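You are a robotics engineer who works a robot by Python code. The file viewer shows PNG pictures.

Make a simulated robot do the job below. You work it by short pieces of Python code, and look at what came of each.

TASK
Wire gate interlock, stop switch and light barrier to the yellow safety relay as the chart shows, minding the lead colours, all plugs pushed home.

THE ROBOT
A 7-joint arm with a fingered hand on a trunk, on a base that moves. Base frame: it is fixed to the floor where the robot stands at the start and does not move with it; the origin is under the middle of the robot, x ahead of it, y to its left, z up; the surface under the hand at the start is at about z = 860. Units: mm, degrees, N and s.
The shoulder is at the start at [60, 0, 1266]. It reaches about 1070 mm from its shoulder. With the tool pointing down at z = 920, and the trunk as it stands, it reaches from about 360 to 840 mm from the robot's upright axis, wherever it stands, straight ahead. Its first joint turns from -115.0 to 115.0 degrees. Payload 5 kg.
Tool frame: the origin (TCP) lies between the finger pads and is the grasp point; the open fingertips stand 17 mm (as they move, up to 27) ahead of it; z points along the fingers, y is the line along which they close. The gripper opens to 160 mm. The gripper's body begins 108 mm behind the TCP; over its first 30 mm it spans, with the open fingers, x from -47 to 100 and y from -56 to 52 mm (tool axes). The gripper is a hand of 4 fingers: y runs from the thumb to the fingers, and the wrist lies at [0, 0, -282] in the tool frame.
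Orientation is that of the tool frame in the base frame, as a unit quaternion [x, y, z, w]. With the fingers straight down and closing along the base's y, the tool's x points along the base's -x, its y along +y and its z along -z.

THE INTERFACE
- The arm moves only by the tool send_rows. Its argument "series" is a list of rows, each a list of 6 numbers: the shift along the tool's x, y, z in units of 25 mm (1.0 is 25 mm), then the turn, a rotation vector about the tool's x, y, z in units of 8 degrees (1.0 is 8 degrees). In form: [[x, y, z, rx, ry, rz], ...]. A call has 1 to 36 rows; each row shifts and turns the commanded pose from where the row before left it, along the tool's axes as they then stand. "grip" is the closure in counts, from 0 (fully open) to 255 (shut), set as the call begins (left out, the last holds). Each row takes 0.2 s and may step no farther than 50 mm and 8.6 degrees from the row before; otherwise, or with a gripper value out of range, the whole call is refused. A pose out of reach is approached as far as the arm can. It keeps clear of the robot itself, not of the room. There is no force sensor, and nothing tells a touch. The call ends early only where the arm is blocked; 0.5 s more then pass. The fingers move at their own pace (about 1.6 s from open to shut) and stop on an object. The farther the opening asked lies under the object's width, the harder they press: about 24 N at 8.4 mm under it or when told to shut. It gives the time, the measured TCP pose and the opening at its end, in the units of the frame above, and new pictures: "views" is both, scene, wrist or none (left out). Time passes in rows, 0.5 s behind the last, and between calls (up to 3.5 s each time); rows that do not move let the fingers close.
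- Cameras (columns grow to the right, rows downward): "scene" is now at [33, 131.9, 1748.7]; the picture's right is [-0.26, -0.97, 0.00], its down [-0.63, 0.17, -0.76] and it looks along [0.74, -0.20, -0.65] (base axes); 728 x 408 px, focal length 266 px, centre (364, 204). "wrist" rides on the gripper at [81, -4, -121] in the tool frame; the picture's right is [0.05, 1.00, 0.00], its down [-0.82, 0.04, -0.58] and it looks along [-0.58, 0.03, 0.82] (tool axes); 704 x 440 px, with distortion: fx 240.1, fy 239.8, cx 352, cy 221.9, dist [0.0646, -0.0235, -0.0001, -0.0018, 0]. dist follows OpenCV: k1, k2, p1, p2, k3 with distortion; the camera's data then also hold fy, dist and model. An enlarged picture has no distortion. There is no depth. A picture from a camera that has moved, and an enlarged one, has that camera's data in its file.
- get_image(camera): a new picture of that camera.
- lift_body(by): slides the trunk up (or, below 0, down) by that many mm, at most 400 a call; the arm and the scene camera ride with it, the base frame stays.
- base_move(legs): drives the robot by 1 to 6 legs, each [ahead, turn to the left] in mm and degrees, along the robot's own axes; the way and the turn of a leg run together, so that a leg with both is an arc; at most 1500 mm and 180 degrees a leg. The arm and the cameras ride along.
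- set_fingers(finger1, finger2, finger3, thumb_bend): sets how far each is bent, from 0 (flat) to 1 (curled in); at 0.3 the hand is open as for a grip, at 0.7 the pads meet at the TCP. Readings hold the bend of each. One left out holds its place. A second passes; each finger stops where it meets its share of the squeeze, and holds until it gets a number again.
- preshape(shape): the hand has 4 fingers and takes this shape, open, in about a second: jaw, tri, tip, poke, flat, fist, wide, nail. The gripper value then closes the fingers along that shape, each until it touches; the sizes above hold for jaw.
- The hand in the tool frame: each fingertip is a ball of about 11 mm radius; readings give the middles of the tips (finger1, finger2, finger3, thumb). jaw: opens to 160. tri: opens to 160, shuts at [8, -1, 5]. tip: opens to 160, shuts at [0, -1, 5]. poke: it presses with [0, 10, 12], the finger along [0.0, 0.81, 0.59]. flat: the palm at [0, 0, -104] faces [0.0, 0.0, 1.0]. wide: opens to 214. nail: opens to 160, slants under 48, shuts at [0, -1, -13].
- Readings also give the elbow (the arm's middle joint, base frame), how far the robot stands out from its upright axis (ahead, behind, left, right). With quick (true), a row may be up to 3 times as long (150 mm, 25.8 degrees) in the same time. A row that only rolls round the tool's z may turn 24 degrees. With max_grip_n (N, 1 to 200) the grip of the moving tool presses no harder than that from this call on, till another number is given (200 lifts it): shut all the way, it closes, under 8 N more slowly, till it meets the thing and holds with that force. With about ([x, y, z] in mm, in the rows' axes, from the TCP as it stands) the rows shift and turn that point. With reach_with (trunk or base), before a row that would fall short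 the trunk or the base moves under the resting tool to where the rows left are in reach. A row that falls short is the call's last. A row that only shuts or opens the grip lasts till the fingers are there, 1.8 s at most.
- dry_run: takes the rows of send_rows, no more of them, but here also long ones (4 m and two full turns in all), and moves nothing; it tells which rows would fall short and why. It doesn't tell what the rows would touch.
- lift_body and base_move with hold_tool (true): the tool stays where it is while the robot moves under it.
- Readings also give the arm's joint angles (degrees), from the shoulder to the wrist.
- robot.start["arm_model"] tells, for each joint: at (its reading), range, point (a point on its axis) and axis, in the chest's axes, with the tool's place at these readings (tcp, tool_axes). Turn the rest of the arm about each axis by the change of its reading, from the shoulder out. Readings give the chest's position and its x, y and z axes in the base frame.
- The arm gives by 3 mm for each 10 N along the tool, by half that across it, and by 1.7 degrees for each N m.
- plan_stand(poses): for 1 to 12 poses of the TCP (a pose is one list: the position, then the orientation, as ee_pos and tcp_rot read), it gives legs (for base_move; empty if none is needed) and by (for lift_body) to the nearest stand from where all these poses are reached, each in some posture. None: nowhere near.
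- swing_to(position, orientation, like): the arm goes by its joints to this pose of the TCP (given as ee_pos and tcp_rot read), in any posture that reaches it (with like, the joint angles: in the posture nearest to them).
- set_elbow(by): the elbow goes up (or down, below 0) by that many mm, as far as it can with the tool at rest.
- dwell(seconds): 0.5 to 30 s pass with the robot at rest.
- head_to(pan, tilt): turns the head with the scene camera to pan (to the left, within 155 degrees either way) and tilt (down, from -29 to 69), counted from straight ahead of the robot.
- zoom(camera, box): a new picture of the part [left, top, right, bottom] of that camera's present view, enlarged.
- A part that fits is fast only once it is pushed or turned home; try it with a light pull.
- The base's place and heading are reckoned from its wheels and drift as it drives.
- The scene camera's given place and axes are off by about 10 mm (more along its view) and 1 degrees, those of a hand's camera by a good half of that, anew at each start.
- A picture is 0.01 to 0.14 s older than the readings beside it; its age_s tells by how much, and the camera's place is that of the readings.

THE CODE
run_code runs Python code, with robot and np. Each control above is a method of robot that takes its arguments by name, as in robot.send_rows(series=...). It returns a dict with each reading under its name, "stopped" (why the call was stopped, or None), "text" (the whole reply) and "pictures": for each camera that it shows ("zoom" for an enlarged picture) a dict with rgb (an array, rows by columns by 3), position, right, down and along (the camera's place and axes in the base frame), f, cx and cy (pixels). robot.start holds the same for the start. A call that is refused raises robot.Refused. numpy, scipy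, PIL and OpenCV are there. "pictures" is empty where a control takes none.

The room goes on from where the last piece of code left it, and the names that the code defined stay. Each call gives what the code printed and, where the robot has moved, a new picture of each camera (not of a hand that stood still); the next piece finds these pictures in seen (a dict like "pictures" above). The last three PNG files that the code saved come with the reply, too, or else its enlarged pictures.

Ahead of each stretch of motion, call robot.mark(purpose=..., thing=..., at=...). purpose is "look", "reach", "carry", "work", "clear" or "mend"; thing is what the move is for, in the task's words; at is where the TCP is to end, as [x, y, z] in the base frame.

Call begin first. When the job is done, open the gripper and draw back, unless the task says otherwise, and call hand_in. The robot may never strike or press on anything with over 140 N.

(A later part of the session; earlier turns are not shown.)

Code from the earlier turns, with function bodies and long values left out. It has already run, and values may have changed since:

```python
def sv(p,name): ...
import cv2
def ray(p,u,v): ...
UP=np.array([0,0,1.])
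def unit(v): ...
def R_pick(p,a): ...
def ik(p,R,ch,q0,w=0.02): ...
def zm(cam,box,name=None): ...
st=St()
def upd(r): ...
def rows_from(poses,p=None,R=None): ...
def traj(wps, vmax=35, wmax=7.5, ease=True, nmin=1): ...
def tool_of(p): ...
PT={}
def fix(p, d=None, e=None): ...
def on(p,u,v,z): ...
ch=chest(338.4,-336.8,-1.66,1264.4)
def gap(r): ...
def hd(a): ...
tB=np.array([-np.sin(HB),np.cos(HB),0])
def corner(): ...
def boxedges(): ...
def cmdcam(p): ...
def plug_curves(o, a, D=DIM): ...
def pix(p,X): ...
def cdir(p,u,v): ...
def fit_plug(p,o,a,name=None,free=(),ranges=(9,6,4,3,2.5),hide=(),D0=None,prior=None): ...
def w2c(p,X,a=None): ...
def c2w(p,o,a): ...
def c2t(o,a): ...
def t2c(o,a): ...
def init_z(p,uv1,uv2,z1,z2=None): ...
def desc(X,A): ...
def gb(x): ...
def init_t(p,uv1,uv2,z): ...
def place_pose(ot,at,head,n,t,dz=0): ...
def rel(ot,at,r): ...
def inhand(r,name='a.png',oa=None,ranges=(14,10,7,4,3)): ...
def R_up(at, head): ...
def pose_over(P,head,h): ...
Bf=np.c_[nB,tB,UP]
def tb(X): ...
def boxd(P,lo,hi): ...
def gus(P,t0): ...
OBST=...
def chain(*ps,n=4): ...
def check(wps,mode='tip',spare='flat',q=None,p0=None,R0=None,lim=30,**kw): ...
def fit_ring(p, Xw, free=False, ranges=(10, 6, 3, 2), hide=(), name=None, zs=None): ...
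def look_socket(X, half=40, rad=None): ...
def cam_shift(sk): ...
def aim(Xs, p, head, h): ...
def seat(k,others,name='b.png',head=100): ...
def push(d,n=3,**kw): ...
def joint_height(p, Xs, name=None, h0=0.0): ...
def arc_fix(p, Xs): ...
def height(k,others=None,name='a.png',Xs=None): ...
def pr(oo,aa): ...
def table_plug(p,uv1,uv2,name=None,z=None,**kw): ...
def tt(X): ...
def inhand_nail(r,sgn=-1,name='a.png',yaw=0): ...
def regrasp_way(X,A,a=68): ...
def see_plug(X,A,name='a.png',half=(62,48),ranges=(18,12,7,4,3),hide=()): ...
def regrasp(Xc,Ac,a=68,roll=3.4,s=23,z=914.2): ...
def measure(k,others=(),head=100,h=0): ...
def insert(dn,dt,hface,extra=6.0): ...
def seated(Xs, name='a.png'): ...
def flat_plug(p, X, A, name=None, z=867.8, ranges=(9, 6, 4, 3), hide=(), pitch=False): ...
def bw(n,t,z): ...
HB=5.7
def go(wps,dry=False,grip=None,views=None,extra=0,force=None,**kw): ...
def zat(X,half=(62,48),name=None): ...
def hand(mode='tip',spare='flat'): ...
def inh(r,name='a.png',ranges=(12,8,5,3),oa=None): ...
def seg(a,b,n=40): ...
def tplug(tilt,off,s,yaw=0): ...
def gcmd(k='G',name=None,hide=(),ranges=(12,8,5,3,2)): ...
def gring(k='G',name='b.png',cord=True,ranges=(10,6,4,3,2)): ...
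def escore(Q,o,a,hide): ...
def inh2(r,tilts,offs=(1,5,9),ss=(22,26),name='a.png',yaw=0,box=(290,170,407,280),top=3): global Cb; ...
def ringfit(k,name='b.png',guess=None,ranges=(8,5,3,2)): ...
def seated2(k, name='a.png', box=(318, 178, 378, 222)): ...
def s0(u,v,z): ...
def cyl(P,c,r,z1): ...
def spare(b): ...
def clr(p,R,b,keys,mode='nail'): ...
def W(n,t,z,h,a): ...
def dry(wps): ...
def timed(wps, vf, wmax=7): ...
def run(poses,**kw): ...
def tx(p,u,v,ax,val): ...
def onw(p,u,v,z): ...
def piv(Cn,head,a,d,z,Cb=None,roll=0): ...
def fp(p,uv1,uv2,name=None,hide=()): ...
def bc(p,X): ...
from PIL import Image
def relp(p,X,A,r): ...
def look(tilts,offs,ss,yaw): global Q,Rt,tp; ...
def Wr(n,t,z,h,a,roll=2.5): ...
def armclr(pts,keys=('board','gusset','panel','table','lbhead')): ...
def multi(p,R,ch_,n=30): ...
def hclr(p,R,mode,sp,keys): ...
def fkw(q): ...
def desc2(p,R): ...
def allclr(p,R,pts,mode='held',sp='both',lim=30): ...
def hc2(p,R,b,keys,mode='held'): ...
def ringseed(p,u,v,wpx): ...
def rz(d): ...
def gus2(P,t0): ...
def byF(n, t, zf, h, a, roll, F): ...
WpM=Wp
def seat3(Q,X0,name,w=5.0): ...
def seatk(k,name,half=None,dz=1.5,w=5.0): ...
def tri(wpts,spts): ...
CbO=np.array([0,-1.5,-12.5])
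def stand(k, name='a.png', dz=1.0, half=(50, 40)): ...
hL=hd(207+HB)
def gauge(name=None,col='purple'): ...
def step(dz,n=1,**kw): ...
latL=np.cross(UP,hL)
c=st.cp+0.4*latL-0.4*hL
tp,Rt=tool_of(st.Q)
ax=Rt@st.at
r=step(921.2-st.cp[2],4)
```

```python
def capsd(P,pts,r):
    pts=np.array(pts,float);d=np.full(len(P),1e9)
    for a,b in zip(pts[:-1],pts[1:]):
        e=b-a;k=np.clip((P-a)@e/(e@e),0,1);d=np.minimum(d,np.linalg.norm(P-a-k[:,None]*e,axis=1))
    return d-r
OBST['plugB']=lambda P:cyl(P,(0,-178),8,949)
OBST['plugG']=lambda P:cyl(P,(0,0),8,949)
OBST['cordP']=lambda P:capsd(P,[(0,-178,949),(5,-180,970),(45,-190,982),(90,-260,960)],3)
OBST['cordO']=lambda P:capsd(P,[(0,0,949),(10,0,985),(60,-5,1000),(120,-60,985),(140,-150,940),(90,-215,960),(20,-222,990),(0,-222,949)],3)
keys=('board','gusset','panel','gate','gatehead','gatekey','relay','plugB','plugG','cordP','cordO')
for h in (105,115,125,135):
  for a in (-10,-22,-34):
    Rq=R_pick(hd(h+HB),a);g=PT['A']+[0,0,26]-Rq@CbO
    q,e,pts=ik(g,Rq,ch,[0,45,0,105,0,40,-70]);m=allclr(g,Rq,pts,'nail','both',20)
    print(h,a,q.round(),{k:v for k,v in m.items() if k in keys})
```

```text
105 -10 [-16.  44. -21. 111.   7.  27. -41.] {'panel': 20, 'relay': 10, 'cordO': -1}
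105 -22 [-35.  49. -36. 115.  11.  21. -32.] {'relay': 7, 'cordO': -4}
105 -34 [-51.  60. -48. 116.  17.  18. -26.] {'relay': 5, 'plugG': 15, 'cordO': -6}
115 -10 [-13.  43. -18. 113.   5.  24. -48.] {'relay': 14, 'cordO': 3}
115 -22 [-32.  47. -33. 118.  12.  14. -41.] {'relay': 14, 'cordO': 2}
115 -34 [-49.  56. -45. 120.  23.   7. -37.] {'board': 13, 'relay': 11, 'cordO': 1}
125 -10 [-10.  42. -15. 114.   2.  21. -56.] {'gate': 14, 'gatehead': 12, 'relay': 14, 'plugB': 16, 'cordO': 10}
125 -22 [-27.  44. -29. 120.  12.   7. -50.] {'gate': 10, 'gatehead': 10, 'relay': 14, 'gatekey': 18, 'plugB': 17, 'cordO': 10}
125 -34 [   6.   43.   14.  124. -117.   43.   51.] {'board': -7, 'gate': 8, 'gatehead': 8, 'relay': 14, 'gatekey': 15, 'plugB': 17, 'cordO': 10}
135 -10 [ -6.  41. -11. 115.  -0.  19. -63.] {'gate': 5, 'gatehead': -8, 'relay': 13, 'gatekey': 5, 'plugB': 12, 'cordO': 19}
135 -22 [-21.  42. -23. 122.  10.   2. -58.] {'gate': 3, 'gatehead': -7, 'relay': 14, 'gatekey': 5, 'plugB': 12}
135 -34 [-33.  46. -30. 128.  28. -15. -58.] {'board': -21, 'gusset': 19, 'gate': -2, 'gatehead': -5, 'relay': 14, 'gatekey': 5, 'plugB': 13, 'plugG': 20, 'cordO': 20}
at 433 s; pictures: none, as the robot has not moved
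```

```python
c=st.cp.copy();R_=st.cR.copy()
RA=R_pick(hd(121+HB),-12);gA=PT['A']+[0,0,26]-RA@CbO
outL=[(c+[0,0,dz],R_) for dz in (-1.5,2,12,32,58)]
wps=[(c+[0,0,92]+4*tB,R_),(bw(8,-478,1042),R_pick(hd(209+HB),-45)),Wr(42,-375,1072,206,-45,0),Wr(60,-275,1078,192,-46,0),Wr(52,-200,1075,172,-33,0),Wr(28,-150,1060,148,-13,0),(gA+[0,0,112],rz(5)@R_pick(hd(121+HB),-9))]
sp_,sR_=st.cp,st.cR;st.cp,st.cR=outL[-1];rest=traj(wps,vmax=40,wmax=7.5);st.cp,st.cR=sp_,sR_
poses=outL+rest
q=st.q.copy()
for i,(p_,Rq) in enumerate(poses+[(gA+[0,0,70],RA),(gA+[0,0,35],RA),(gA,RA)]):
    q,e,pts=ik(p_,Rq,ch,q,w=0.05)
    if i%2==0 or i>=len(poses)-1: print(i,q.round(),round(e,1),gb(p_).round(),allclr(p_,Rq,pts,'nail','flat',22))
rw=np.array(rows_from(poses));print(len(rw),np.linalg.norm(rw[:,:3],axis=1).max()*25,np.linalg.norm(rw[:,3:],axis=1).max()*8)
print(robot.dry_run(series=rows_from(poses+[(gA+[0,0,70],RA),(gA,RA)]))['text'])
```

```text
0 [ 39.  72. -26.  66. -76. -85. -15.] 0.0 [   4. -516.  920.] {'lb': 13, 'lbhead': 17}
2 [ 39.  70. -26.  67. -76. -85. -14.] 0.0 [   4. -516.  933.] {'lbhead': 17}
4 [ 39.  66. -27.  69. -78. -87. -12.] 0.0 [   4. -516.  979.] {}
6 [ 36.  59. -28.  74. -79. -89. -10.] 0.0 [   6. -498. 1030.] {}
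8 [ 29.  51. -29.  87. -80. -84. -13.] 0.0 [  22. -431. 1061.] {}
10 [ 19.  43. -30. 100. -78. -74. -17.] 0.0 [  46. -358. 1074.] {}
12 [  8.  35. -31. 115. -69. -58. -23.] 0.0 [  59. -282. 1078.] {}
14 [ -5.  28. -33. 122. -73. -38. -16.] 0.0 [  58. -230. 1077.] {'board': 20}
16 [-20.  26. -39. 123. -94. -24.  14.] 0.1 [  50. -194. 1074.] {'board': 22}
18 [ -37.   33.  -54.  119. -113.  -34.   56.] 0.0 [  40. -167. 1069.] {}
20 [ -42.   40.  -60.  113. -118.  -47.   83.] 0.0 [  28. -150. 1060.] {}
22 [ -45.   43.  -61.  114. -117.  -50.   99.] 0.0 [  12. -139. 1042.] {}
24 [ -45.   45.  -61.  114. -116.  -52.  107.] 0.0 [   3. -135. 1029.] {}
25 [ -45.   50.  -59.  116. -112.  -45.  107.] 0.0 [   3. -135.  987.] {'cordO': -7}
26 [ -42.   53.  -54.  115. -108.  -41.  103.] 0.0 [   3. -135.  952.] {'cordO': -9}
27 [ -40.   56.  -50.  115. -105.  -38.   99.] 0.0 [   3. -135.  917.] {'gate': 19, 'gatehead': 20, 'relay': 14, 'plugs': 18, 'plugB': 18, 'cordO': 7}
25 40.92356957392704 7.115437407799575
every row is in reach
fingertips at the last pose, as now bent (base frame): [[975.0, -334.0, 908.0], [927.0, -402.0, 931.0], [1011.0, -380.0, 920.0], [900.0, -421.0, 933.0]]
at 433 s; pictures: scene, wrist
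```

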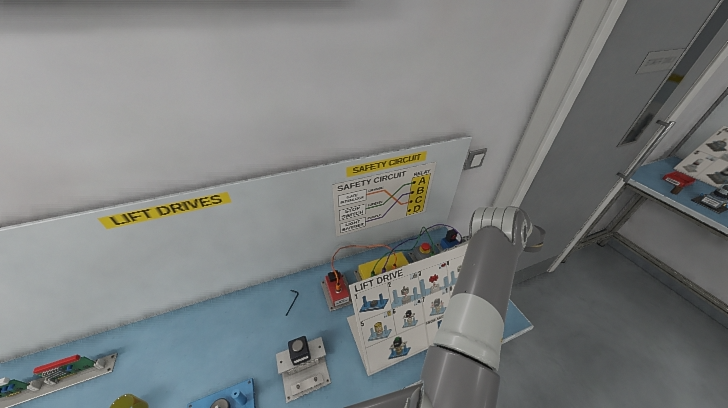

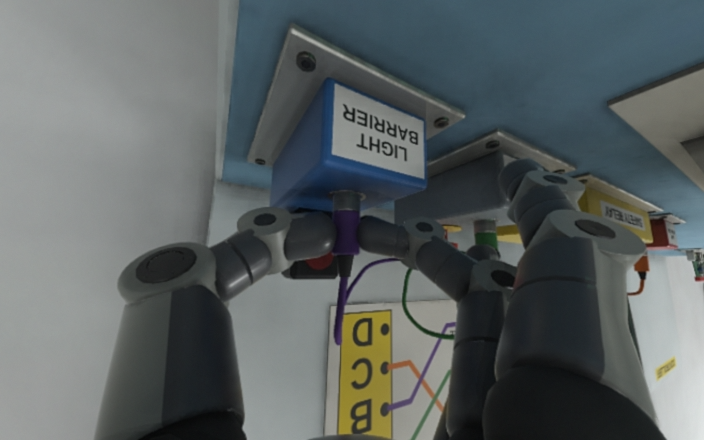

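```python
def simpath(wps,pre,show=False):
    sp_,sR_=st.cp,st.cR;st.cp,st.cR=pre[-1];rest=traj(wps,vmax=40,wmax=7.5);st.cp,st.cR=sp_,sR_
    poses=pre+rest;q=st.q.copy();m={};Q_=[]
    for i,(p_,Rq) in enumerate(poses+[(gA+[0,0,70],RA),(gA,RA)]):
        q,e,pts=ik(p_,Rq,ch,q,w=0.05);Q_.append(q)
        for k,v in allclr(p_,Rq,pts,'nail','flat',22).items(): m[k]=min(m.get(k,(99,0)),(v,i))
        if show: print(i,q.round(),gb(p_).round())
    print(len(poses),'end',q.round(),'max step',np.abs(np.diff(Q_,axis=0)).max().round(),{k:v for k,v in m.items() if k in('board','panel','gusset','cordO','cordP')});return poses
head=[(c+[0,0,92]+4*tB,R_),(bw(8,-478,1042),R_pick(hd(209+HB),-45)),Wr(45,-375,1075,203,-45,0)]
tail=[(gA+[0,0,112],rz(5)@R_pick(hd(121+HB),-9))]
for mid in ([Wr(62,-270,1088,183,-46,0),Wr(58,-190,1088,158,-44,0),Wr(42,-140,1072,140,-24,0)],
            [Wr(62,-270,1088,186,-47,0),Wr(60,-170,1088,165,-46,0),Wr(45,-110,1072,150,-26,0),Wr(20,-118,1050,135,-8,0)],
            [Wr(62,-270,1088,180,-46,0),Wr(58,-200,1085,150,-42,0),Wr(38,-155,1068,132,-24,0)]):
    P_=simpath(head+mid+tail,outL)
```

```text
25 end [-10.  41. -13. 115.  -7.  20. -41.] max step 13.0 {'board': (19, 11), 'panel': (10, 20), 'cordO': (-7, 25)}
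25 end [-10.  41. -13. 115.  -7.  20. -41.] max step 15.0 {'board': (20, 10), 'panel': (20, 20), 'cordO': (-7, 25)}
25 end [-11.  42. -15. 115.  -5.  20. -43.] max step 12.0 {'board': (19, 11), 'panel': (4, 20), 'cordO': (-7, 25)}
at 433 s; pictures: none, as the robot has not moved
```

```python
mid=[Wr(62,-270,1088,186,-47,0),Wr(60,-170,1088,165,-46,0),Wr(43,-110,1072,150,-26,0),Wr(18,-118,1052,135,-8,0)]
poses=simpath(head+mid+tail,outL)
robot.mark(purpose='clear',thing='purple lead plug',at=[float(x) for x in c+[0,0,92]])
r=run(poses[:5],grip=216)
_=seatk('L','a.png');_=seatk('S','b.png')
robot.mark(purpose='mend',thing='green lead plug at relay socket A',at=[float(x) for x in gA])
r=run(poses[5:])
Wp=robot.get_image(camera='wrist')['pictures']['wrist'];WpA=Wp;Image.fromarray(Wp['rgb']).resize((1408,880),Image.LANCZOS).save('c.png')
```

```text
25 end [-10.  41. -13. 115.  -7.  20. -41.] max step 15.0 {'board': (20, 10), 'panel': (22, 21), 'cordO': (-7, 25)}
5 rows t 434.9 pos [ 954.4 -793.5  977.4] err [ 0.1 -1.6 -1.8] q [ 38.9  66.2 -26.7  68.4 -77.8 -87.5 -11.3] gap 47.6
L uv 349 113 dist 168 elev 36 a.png shift [-0.8  1.3  0.1] joint -0.1
S uv 481 162 dist 248 elev 23 b.png shift [ 0.  -0.2 -0.4] joint -0.2
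20 rows t 439.3 pos [ 916.9 -414.3 1031.6] err [ 2.1 -1.3  2.5] q [ -1.4  27.3  -5.9 113.9 -15.1  37.6 -52.5] gap 48.3
at 439 s; pictures: scene, wrist, a.png, b.png, c.png
```

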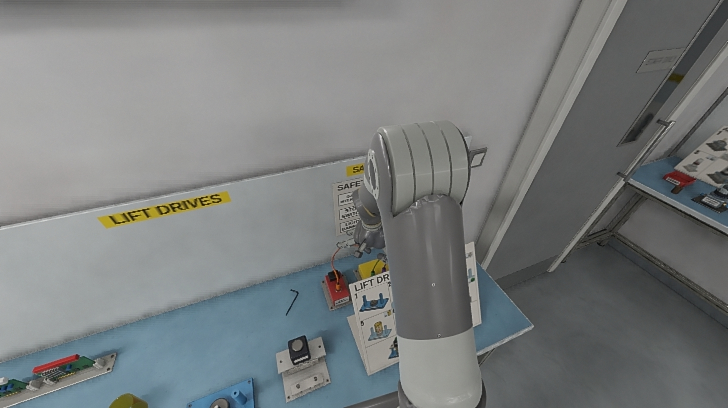

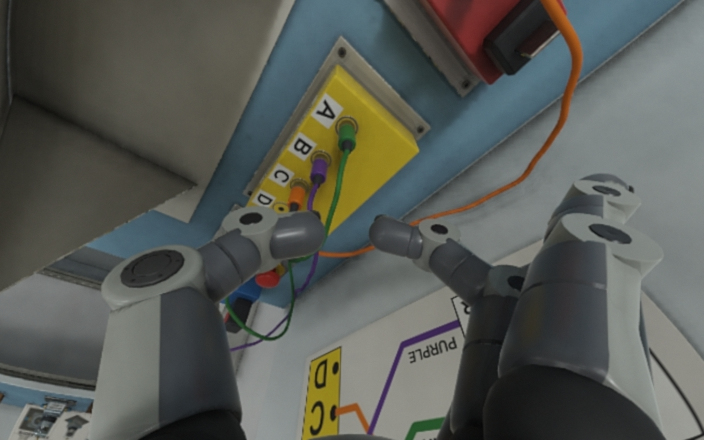

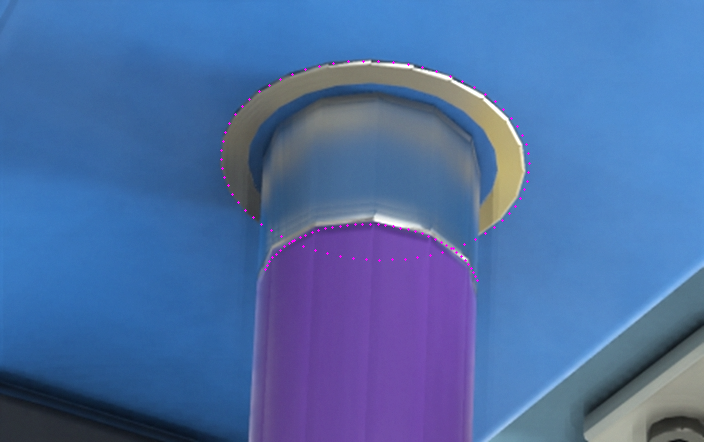

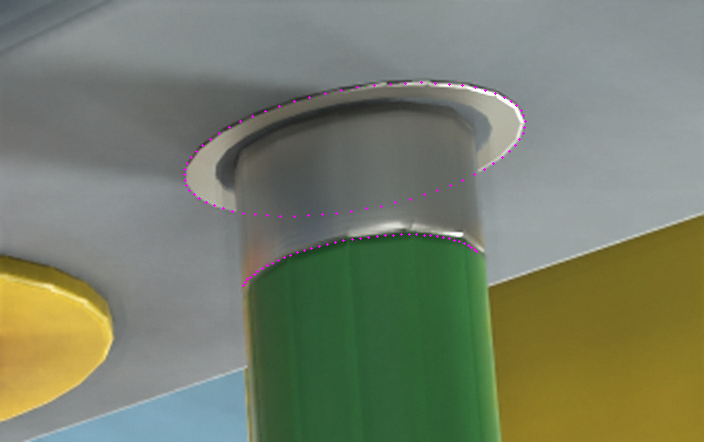

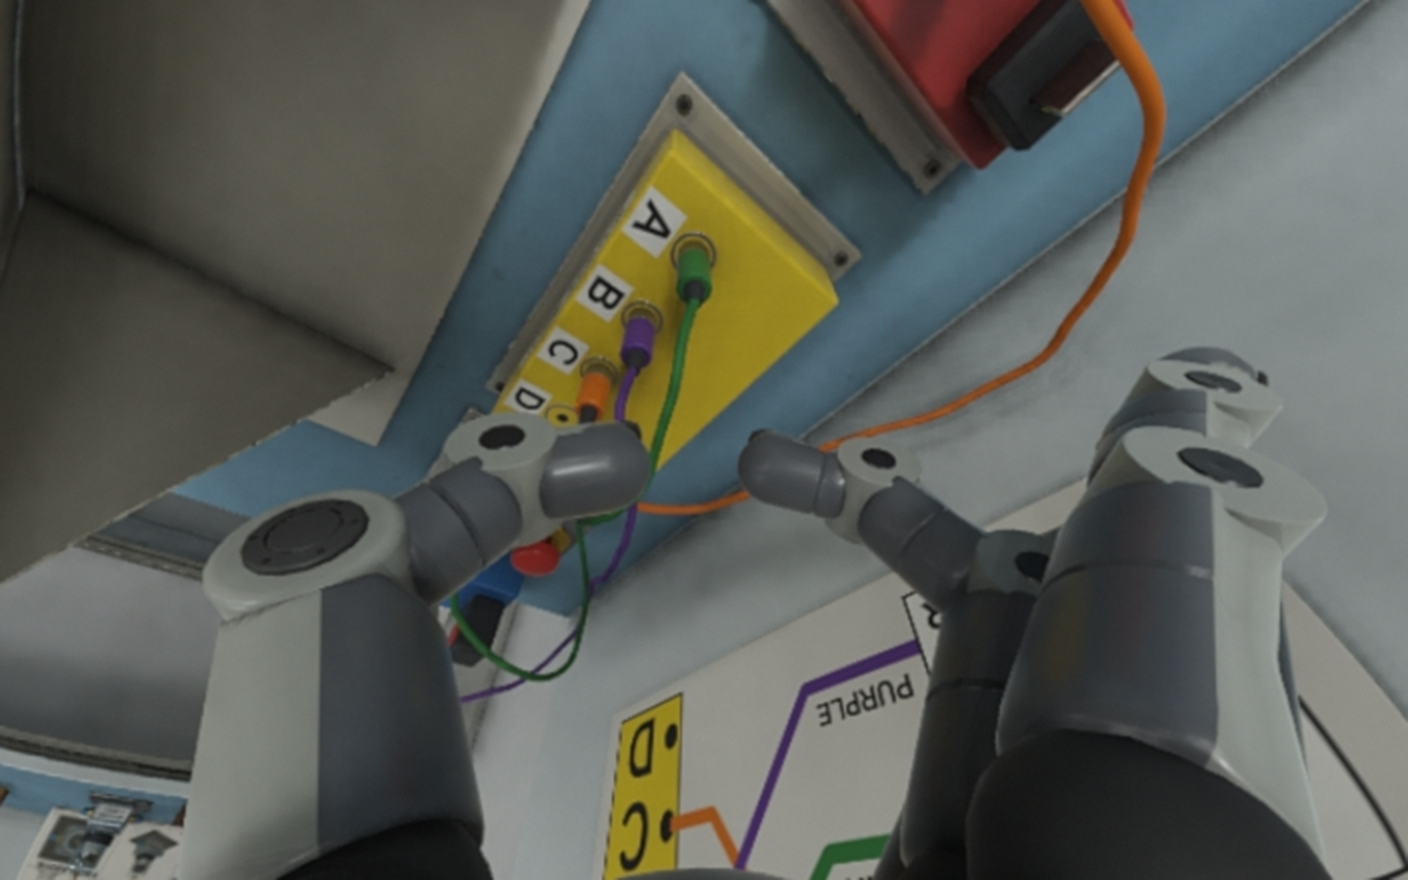

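```python
def tri2(p1,pts1,p2,pts2):
    S_=np.array(pts2,float);k=np.linspace(0,len(S_)-1,300);S_=np.c_[np.interp(k,range(len(S_)),S_[:,0]),np.interp(k,range(len(S_)),S_[:,1])];out=[]
    for uv in pts1:
        o1,d1=ray(p1,*uv);d1=unit(d1);res=[]
        for s_ in S_:
            o2,d2=ray(p2,*s_);d2=unit(d2);A=np.c_[d1,-d2];x=np.linalg.lstsq(A,o2-o1,rcond=None)[0];res.append((np.linalg.norm(A@x-(o2-o1)),o1+x[0]*d1))
        e=np.array([a for a,b in res]);i=e.argmin();out.append(gb(res[i][1]));print(uv,out[-1].round(),e[i].round(1))
    return out
OC=tri2(fix(WpA),[(548,0),(571,35),(577,62),(565,115),(540,155),(520,183),(470,205),(415,222),(372,247),(325,255)],fix(WpM),[(704,12),(665,50),(610,76),(540,95),(465,108),(410,100),(350,79),(300,83),(250,71),(215,38),(195,0)])
X,A,p=stand('A',dz=1.0,half=(36,30))
```

```text
(548, 0) [ 21.  -1. 969.] 0.0
(571, 35) [ 44.  -0. 971.] 0.0
(577, 62) [ 63.  -1. 967.] 0.3
(565, 115) [103. -14. 952.] 0.2
(540, 155) [137. -36. 938.] 0.1
(520, 183) [189. -61. 904.] 0.1
(470, 205) [ 174. -114.  904.] 0.1
(415, 222) [ 137. -170.  913.] 0.1
(372, 247) [ 102. -216.  943.] 0.0
(325, 255) [  40. -219.  985.] 0.0
A face-PT [-2.1 -0.1  3.2] lean [-1.7  0.1] rms 0.51
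at 439 s; pictures: a.png
```

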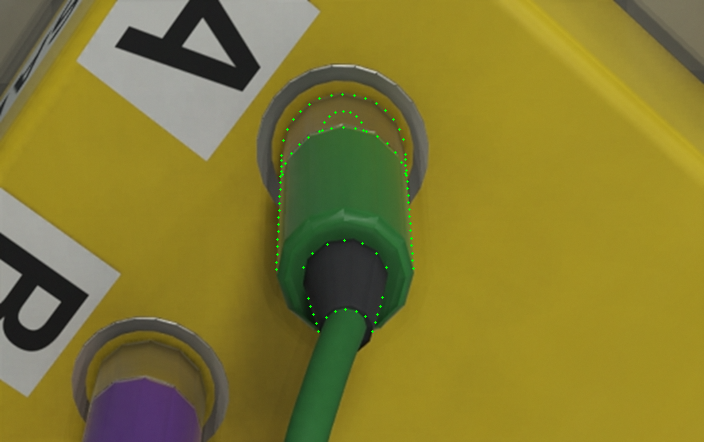

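```python
OBST['cordO']=lambda P:capsd(P,[(0,0,949),(21,-1,969),(63,-1,967),(103,-14,952),(137,-36,938),(157,-70,925),(150,-125,920),(137,-170,913),(102,-216,943),(40,-219,985),(0,-222,949)],3)
Xr=on(p,343,150,903.8);print(gb(Xr))
tgt=bc(p,Xr+[0,0,26.0]);gA2=tgt-RA@np.array([0,-1.6,-12.8]);print(gb(gA2),gb(gA))
wps=[(gA2+[0,0,55],RA),(gA2,RA)]
check(wps,'nail','both',vmax=15,lim=20)
r=go([(gA2+[0,0,60],RA),(gA2+[0,0,22],RA)],vmax=28)
X,A,p=stand('A',dz=1.0,half=(45,40))
Xr,pr=ringfit('A',guess=PT['A']+(Xr-PT['A']),ranges=(9,6,4,3,2)) if False else (None,None)
```

```text
[  -1.9 -134.3  903.8]
[ 3.000e-01 -1.360e+02  9.164e+02] [   2.7 -135.3  917.1]
10 rows; ik err 0.0 q end [ -8.  41. -11. 115. -13.  20. -36.] min|q6| 20.0 {'gate': (17, 9, [30.0, 124.0, -14.0]), 'gatehead': (19, 9, [30.0, 119.0, -21.0]), 'relay': (13, 9, [0.0, 23.0, -12.0]), 'plugs': (19, 7, [0.0, -26.0, -14.0]), 'plugB': (19, 7, [0.0, -26.0, -14.0]), 'cordO': (18, 6, [30.0, 124.0, -14.0])}
t 440.9 pos [ 914.1 -414.7  939.3] err [ 1.6 -0.8  0.9] rot err [ 0.53  0.04 -0.06] q [ -6.4  38.   -9.9 115.4 -13.6  22.7 -37.8] 
 bend [0.03, 0.69, 0.03, 0.54] tips [[30.0, 121.2, -12.7], [0.3, 23.3, -12.3], [-29.9, 121.9, -11.3], [-0.3, -25.0, -13.8]] gap 48.3 elbow [667.6, -321.9, 1542.7]
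A face-PT [-1.7  0.3  1.8] lean [-1.9  0.5] rms 0.64
at 441 s; pictures: scene, wrist, a.png
```

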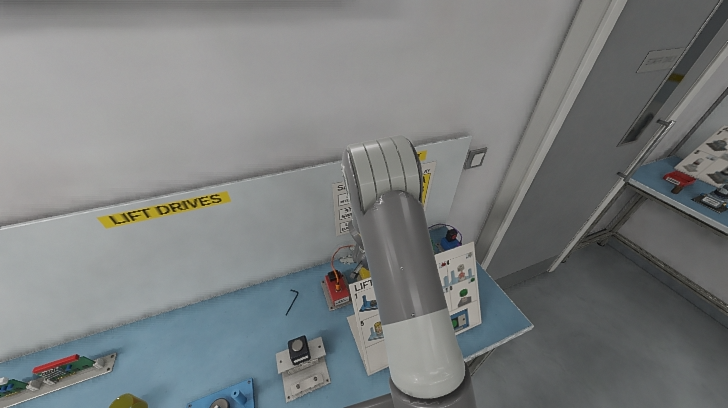

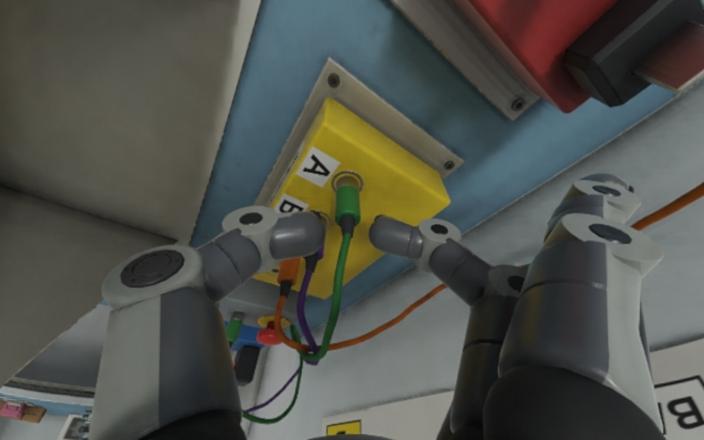

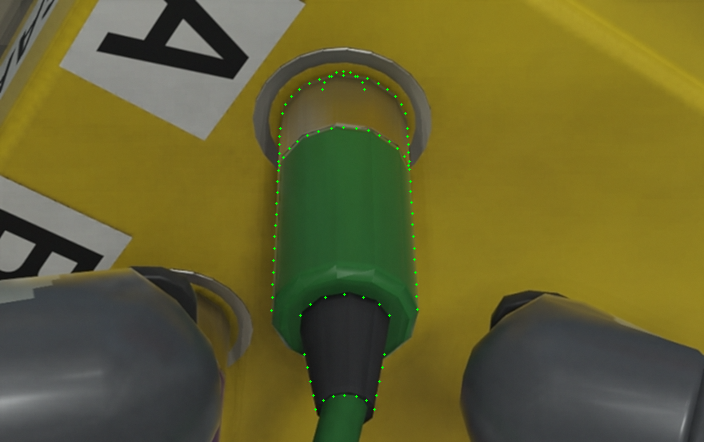

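```python
tgt=bc(p,X+[0,0,24.5]);gA3=tgt-RA@np.array([0,-1.6,-12.8]);print(gb(gA3),gb(gA2))
r=go([(gA3,RA)],vmax=10)
inh2(r,(10,14),offs=(0,2),ss=(23,26),yaw=0,top=2,box=(290,160,407,270))
tp,Rt=tool_of(st.Q);ax=Rt@st.at;print('lean n,t',np.degrees((ax@Bf)[:2]).round(1))
_=seatk('A','b.png')
```

```text
[   1.2 -136.6  917.5] [ 3.000e-01 -1.360e+02  9.164e+02]
t 442.1 pos [ 914.1 -413.8  919.8] err [0.7 0.7 2.3] rot err [0.52 0.05 0.04] q [ -6.3  40.4  -9.8 115.  -13.1  20.4 -36.9] 
 bend [0.03, 0.69, 0.03, 0.54] tips [[30.0, 121.2, -12.7], [0.3, 23.3, -12.3], [-29.9, 121.9, -11.3], [-0.3, -25.0, -13.8]] gap 48.3 elbow [679.3, -324.0, 1534.6]
23.5 pinch s -28.3 off [ 2.1 -0.4 -0.5] tilt 13.9 yaw -1.7
23.5 pinch s -28.4 off [ 2.2 -0.4 -0.6] tilt 14.0 yaw -1.8
face [ 4.69 -1.28 14.93] pinch s -28.3 off [ 2.1 -0.4 -0.5] tilt 13.9 yaw -1.7 rms 0.52
lean n,t [-2.5  1.4]
A uv 349 208 dist 153 elev 49 b.png shift [-1.6 -0.2 -0.9] joint 1.0
at 442 s; pictures: scene, wrist, a.png, b.png
```

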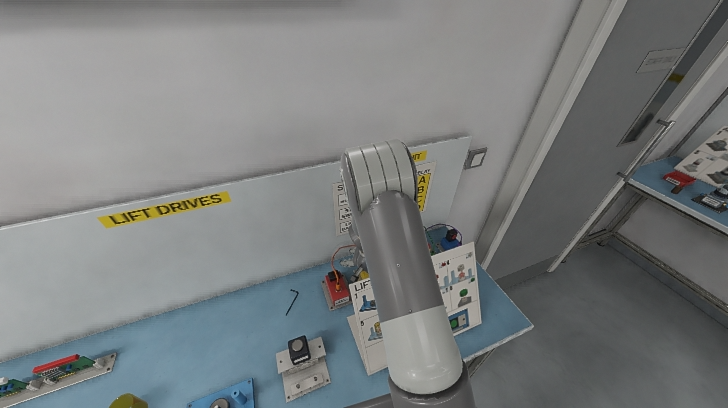

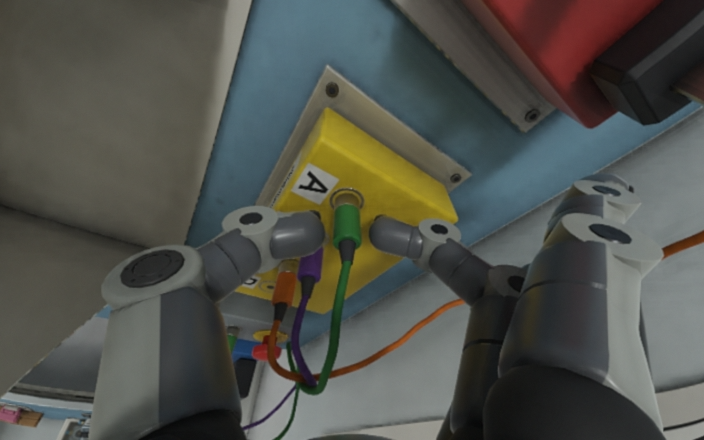

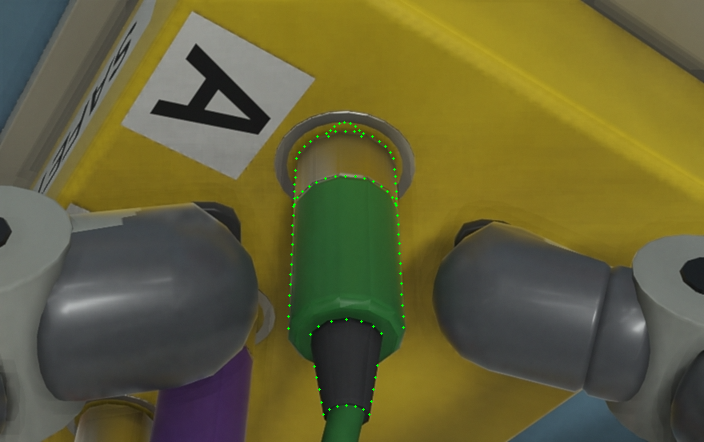

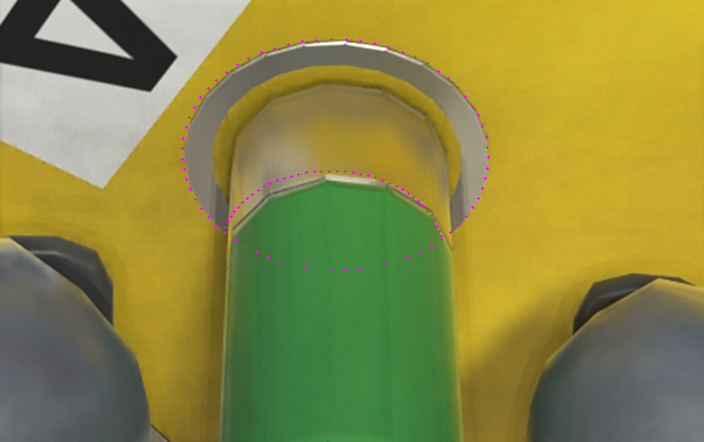

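```python
import inspect
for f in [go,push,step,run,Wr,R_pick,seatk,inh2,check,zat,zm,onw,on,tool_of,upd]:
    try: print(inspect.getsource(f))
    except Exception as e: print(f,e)
print(st)
print(gb(st['cp']))
```

```text
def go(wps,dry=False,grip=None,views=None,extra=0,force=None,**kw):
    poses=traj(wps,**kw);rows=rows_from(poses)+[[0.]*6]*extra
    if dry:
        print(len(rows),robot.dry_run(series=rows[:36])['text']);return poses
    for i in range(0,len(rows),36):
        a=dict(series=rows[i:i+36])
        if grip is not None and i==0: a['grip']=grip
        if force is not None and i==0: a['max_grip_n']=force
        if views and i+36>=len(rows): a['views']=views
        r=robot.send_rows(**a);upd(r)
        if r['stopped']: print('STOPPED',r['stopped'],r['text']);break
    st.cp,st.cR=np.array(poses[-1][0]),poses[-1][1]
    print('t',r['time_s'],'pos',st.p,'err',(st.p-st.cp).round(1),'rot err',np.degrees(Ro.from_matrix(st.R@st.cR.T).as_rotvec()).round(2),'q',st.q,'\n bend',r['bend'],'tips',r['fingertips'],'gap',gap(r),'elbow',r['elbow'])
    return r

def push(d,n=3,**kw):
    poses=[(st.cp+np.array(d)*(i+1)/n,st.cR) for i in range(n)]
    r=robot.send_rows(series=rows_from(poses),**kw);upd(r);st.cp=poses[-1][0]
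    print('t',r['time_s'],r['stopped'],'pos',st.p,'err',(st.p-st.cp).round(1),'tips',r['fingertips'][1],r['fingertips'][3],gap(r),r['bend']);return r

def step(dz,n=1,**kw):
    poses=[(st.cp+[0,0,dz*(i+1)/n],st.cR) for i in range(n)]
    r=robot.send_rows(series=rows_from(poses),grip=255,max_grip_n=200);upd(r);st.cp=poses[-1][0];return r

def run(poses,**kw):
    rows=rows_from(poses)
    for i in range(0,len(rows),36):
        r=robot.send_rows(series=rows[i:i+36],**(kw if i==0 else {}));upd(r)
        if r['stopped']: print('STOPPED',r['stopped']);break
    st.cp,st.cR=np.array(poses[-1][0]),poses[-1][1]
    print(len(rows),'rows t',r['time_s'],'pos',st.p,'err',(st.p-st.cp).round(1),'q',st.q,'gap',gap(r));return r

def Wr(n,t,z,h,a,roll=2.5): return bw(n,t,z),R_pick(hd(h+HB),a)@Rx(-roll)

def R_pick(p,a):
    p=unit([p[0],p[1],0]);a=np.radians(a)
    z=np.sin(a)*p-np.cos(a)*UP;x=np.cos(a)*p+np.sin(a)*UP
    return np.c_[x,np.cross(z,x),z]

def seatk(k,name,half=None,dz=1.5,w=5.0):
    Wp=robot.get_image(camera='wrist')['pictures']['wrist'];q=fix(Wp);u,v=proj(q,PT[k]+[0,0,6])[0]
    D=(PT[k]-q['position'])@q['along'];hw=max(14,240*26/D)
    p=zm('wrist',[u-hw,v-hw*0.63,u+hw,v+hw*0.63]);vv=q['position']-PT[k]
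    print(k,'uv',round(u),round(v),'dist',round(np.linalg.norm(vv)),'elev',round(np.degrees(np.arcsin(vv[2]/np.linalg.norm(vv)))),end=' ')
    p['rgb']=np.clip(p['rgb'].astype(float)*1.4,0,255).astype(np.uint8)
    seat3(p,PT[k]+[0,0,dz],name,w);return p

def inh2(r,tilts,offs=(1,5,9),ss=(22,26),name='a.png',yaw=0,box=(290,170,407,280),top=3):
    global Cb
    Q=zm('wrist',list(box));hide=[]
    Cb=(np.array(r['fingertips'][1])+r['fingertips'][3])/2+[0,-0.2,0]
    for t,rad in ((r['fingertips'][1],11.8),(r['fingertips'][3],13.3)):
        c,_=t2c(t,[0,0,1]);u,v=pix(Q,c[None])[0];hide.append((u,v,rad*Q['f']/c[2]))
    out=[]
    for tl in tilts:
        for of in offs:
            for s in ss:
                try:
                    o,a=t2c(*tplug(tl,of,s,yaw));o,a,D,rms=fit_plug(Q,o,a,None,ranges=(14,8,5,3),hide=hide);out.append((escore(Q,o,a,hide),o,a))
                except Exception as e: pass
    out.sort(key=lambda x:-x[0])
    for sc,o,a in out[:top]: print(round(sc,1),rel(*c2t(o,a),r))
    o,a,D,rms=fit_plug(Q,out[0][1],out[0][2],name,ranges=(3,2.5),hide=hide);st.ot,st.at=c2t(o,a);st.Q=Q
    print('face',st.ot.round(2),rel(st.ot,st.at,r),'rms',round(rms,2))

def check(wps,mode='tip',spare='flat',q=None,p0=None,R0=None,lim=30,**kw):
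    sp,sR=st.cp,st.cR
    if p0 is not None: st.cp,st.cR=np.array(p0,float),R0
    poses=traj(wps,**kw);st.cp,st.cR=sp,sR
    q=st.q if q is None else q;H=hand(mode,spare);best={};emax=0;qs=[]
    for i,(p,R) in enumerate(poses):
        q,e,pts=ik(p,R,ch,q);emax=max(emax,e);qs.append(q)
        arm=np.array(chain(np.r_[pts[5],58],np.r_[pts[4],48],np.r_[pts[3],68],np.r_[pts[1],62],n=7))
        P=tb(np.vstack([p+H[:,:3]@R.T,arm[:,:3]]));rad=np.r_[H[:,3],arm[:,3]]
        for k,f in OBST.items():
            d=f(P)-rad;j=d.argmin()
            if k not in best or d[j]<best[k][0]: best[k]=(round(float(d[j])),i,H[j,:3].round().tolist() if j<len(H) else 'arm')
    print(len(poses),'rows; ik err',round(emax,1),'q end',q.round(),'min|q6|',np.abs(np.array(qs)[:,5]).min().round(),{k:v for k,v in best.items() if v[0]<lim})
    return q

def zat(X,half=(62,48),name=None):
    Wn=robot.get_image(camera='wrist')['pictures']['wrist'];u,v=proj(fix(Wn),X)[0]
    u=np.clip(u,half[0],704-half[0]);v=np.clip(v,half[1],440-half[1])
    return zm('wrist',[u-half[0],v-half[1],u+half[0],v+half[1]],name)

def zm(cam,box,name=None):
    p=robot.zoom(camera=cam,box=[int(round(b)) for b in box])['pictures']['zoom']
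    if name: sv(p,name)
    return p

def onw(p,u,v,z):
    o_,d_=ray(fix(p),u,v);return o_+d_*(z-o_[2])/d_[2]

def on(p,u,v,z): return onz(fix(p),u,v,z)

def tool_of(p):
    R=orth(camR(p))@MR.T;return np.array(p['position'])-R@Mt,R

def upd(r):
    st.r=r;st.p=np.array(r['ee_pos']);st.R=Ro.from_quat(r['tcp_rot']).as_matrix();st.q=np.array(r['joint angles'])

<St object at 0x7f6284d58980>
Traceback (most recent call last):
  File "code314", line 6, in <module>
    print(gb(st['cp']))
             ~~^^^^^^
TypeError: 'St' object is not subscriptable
at 442 s; pictures: none, as the robot has not moved
```

```python
print(gb(st.cp), st.cp, st.r['fingertips'], st.r['bend'])
Wp=robot.get_image(camera='wrist')['pictures']['wrist'];sv(Wp,'w.png')
p=zm('wrist',[270,150,430,300],'a.png')
S=robot.get_image(camera='scene')['pictures']['scene'];sv(S,'s.png')
```

```text
[   1.2 -136.6  917.5] [ 913.38192933 -414.45421948  917.49072706] [[30.0, 121.2, -12.7], [0.3, 23.3, -12.3], [-29.9, 121.9, -11.3], [-0.3, -25.0, -13.8]] [0.03, 0.69, 0.03, 0.54]
at 442 s; pictures: w.png, a.png, s.png
```

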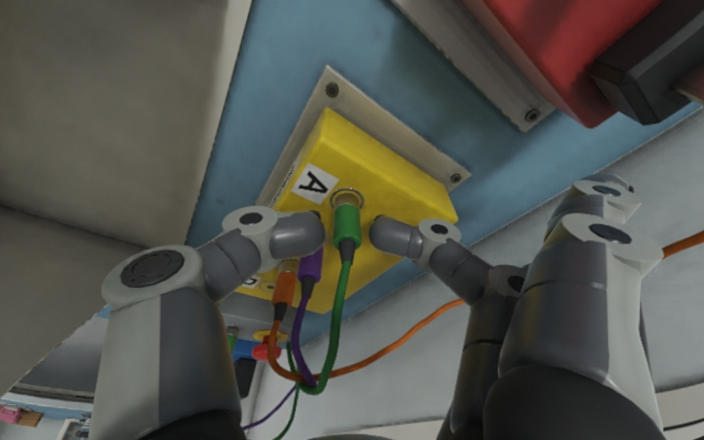

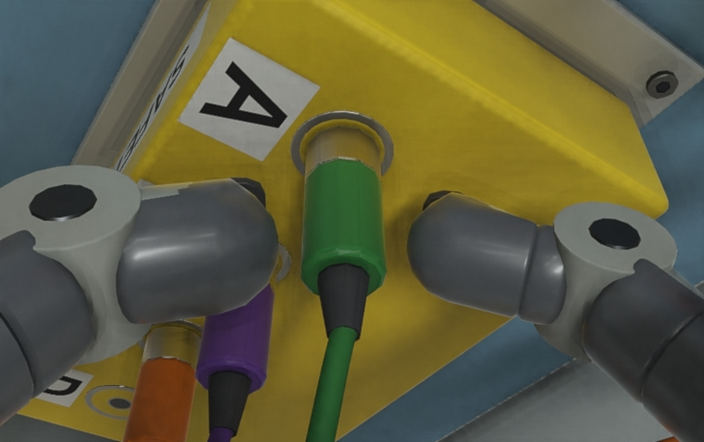

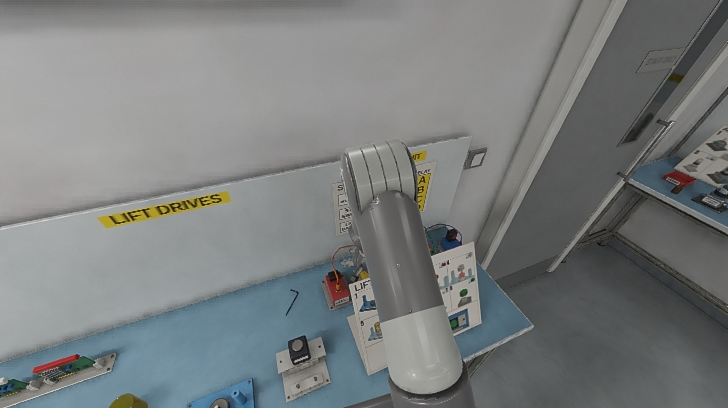

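```python
robot.mark(purpose='mend',thing='green plug at socket A of the safety relay',at=[float(x) for x in st.cp+[0,0,-3]])
r=push([0,0,-3],n=1)
r=push([0,0,0],n=2,grip=255,max_grip_n=200)
LOG=[]
p0=gauge('a.png','green')
seatk('A','b.png')
zA0=st.cp[2]
```

```text
t 442.8 None pos [ 914.7 -414.3  915.2] err [1.3 0.2 0.7] tips [0.3, 23.3, -12.3] [-0.3, -25.0, -13.8] 48.3 [0.03, 0.69, 0.03, 0.54]
t 445.0 None pos [ 914.6 -414.7  916.5] err [ 1.2 -0.2  2. ] tips [-0.3, 14.2, -12.4] [-0.4, -17.8, -15.2] 32.1 [0.17, 0.73, 0.15, 0.58]
cmd 914.5 hand -6.39 plug-in-hand 27.04 plug 20.65 cmd-hand 920.88
A uv 349 211 dist 151 elev 48 b.png shift [-1.9 -1.2 -0.3] joint 0.5
at 445 s; pictures: scene, wrist, a.png, b.png
```

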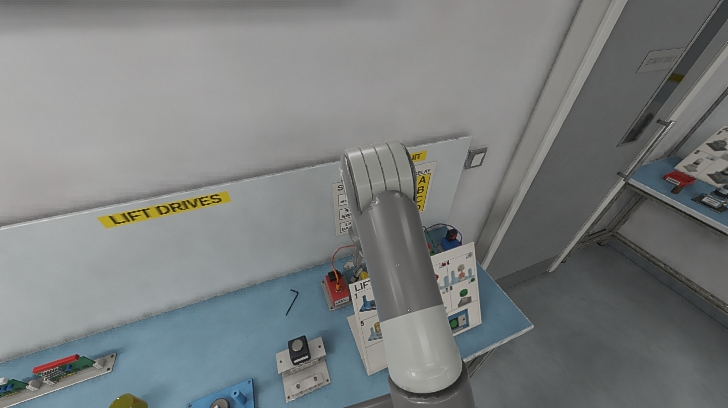

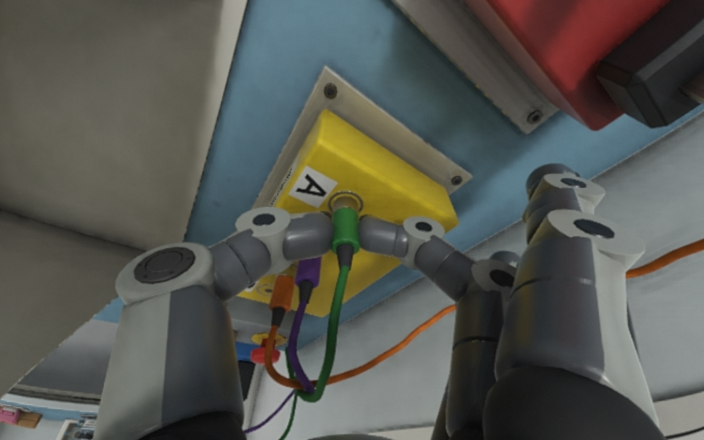

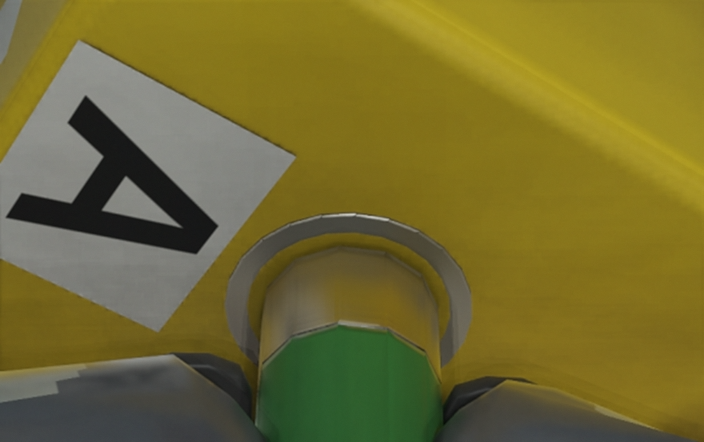

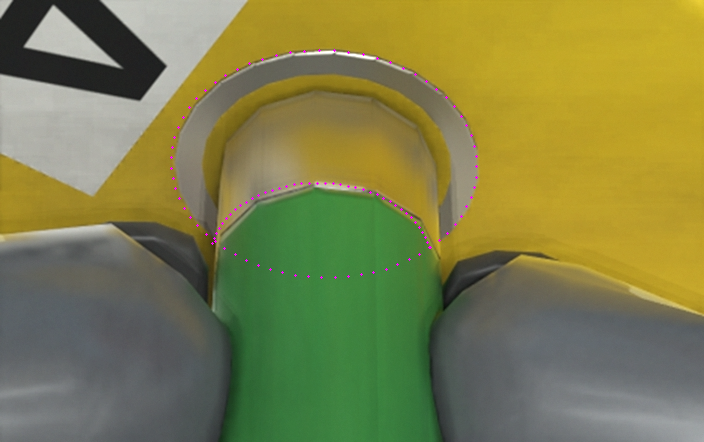

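```python
robot.mark(purpose='work',thing='green plug, pressed home in socket A',at=[float(x) for x in st.cp+[0,0,-9]])
r=step(-9,3)
print(st.p,gap(r),r['fingertips'])
p1=gauge('a.png','green')
seatk('A','b.png')
```

```text
[ 915.7 -413.9  913.4] 32.5 [[30.1, 102.0, 1.7], [0.0, 13.5, -13.1], [-29.6, 101.6, 3.2], [0.4, -18.8, -16.3]]
cmd 905.5 hand -8.00 plug-in-hand 28.27 plug 20.27 cmd-hand 913.49
A uv 345 213 dist 149 elev 47 b.png shift [-0.6 -0.4 -0. ] joint 0.1
at 446 s; pictures: scene, wrist, a.png, b.png
```

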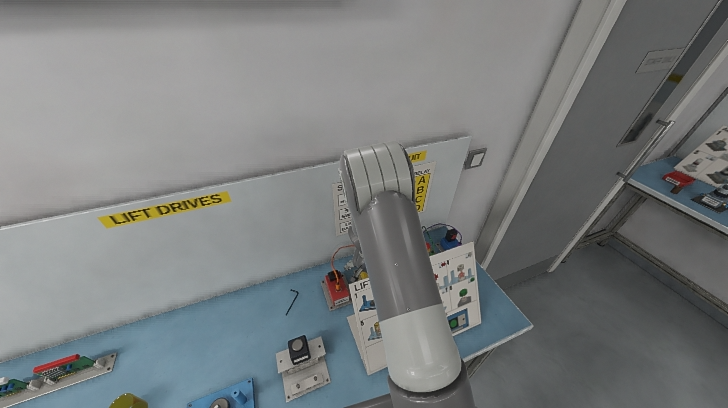

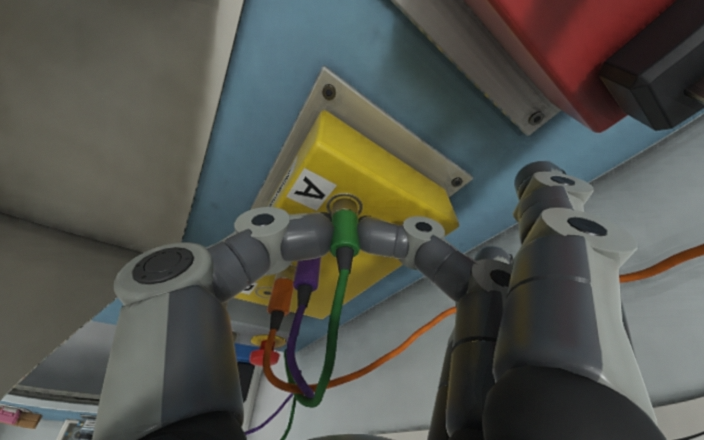

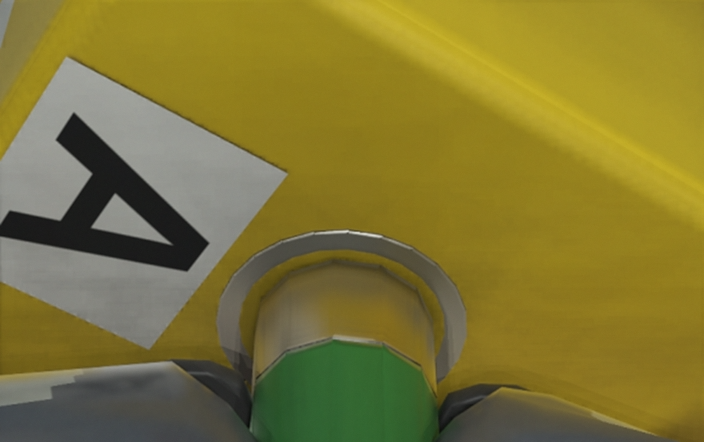

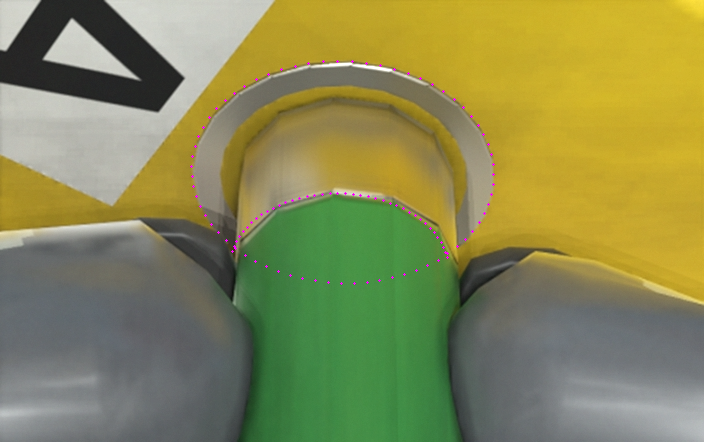

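```python
r=step(-2,1)
print(st.p,gap(r),r['fingertips'])
p1=gauge('a.png','green')
seatk('A','b.png')
```

```text
[ 915.8 -414.   912.9] 32.5 [[30.1, 102.0, 1.7], [0.0, 13.5, -13.1], [-29.6, 101.6, 3.2], [0.4, -18.8, -16.3]]
cmd 903.5 hand -5.52 plug-in-hand 28.54 plug 23.02 cmd-hand 909.01
A uv 345 213 dist 148 elev 47 b.png shift [-0.6 -0.4 -0.1] joint 0.15
at 446 s; pictures: scene, wrist, a.png, b.png
```

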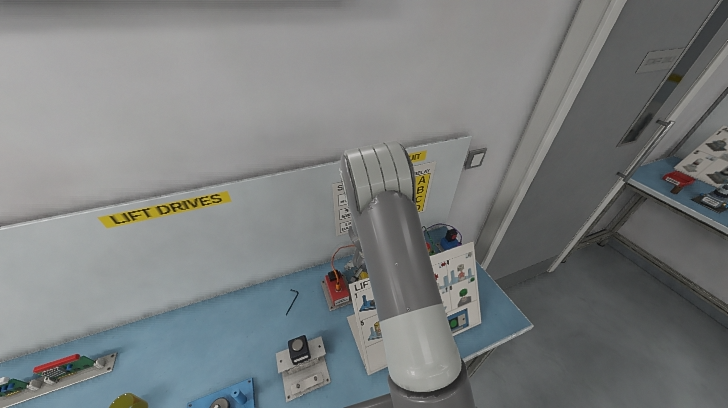

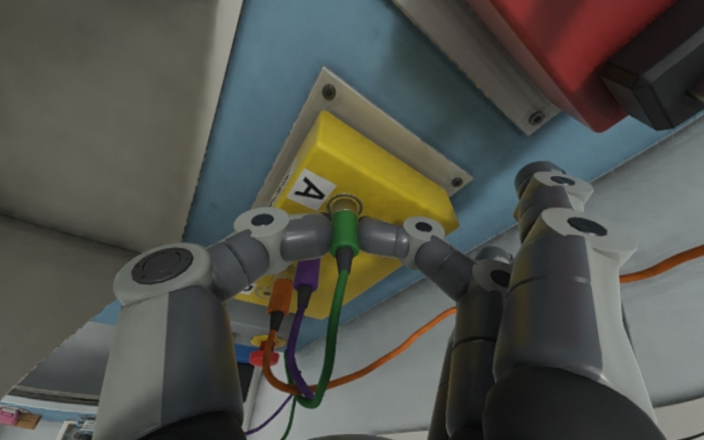

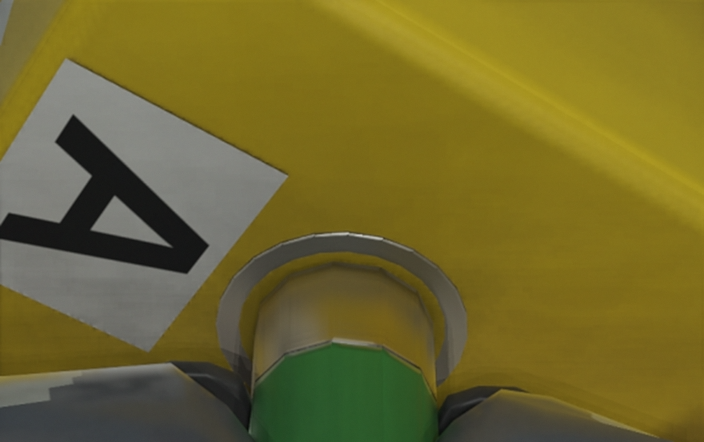

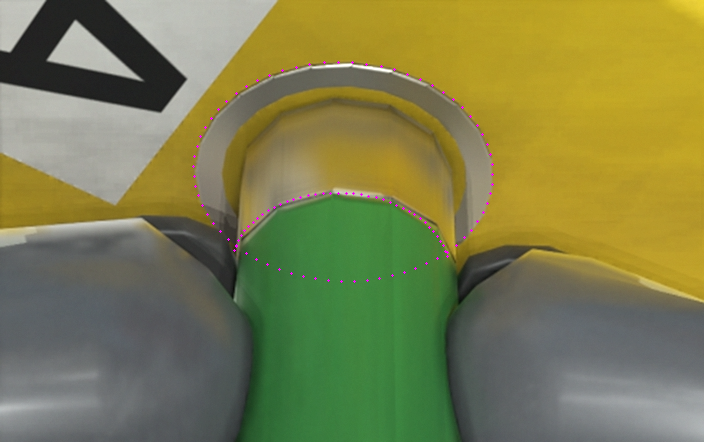

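```python
def gauge2(name=None,col='green'):
    p=zm('wrist',[314,160,378,224],name);im=cv2.GaussianBlur(p['rgb'].astype(np.float32),(0,0),1.2);H_,W_=im.shape[:2];k=H_/64.
    band=im[:,int(W_*0.47):int(W_*0.53)].mean(1)
    s=band[:,1]-(band[:,0]+band[:,2])/2
    thr=0.5*s[-12:].mean();i=len(s)-1
    while s[i]>thr: i-=1
    vj=i+(thr-s[i])/(s[i+1]-s[i])
    y=band[:,0]-band[:,2];g=-(y[6:]-y[:-6]);top=int(vj-7.0*1.75*k);j=int(np.argmax(g[:top]));vr=j+3+0.5*(g[j-1]-g[j+1])/(g[j-1]-2*g[j]+g[j+1])
    mm=1/(1.75*k);print(f'cmd {st.cp[2]:.1f} ring px {vr:.1f} joint px {vj:.1f} hand {-vr*mm:.2f} plug-in-hand {vj*mm:.2f} plug {(vj-vr)*mm:.2f} cmd-hand {st.cp[2]+vr*mm:.2f}');return p
gauge2()
robot.mark(purpose='work',thing='green plug in socket A, light pull to check it',at=[float(x) for x in st.cp+[0,0,10]])
r=step(9,2)
print(st.p,gap(r),r['fingertips'])
p1=gauge2('a.png')
seatk('A','b.png')
```

```text
cmd 903.5 ring px 232.2 joint px 345.0 hand -19.21 plug-in-hand 28.54 plug 9.33 cmd-hand 922.70
[ 915.2 -414.4  914.1] 32.8 [[30.1, 102.0, 1.7], [0.0, 13.5, -13.1], [-29.6, 101.6, 3.2], [-0.6, -19.2, -15.0]]
cmd 912.5 ring px 224.8 joint px 335.7 hand -18.60 plug-in-hand 27.77 plug 9.17 cmd-hand 931.09
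A uv 346 213 dist 149 elev 48 b.png shift [-0.7 -0.  -0.4] joint -0.1
at 447 s; pictures: scene, wrist, a.png, b.png
```

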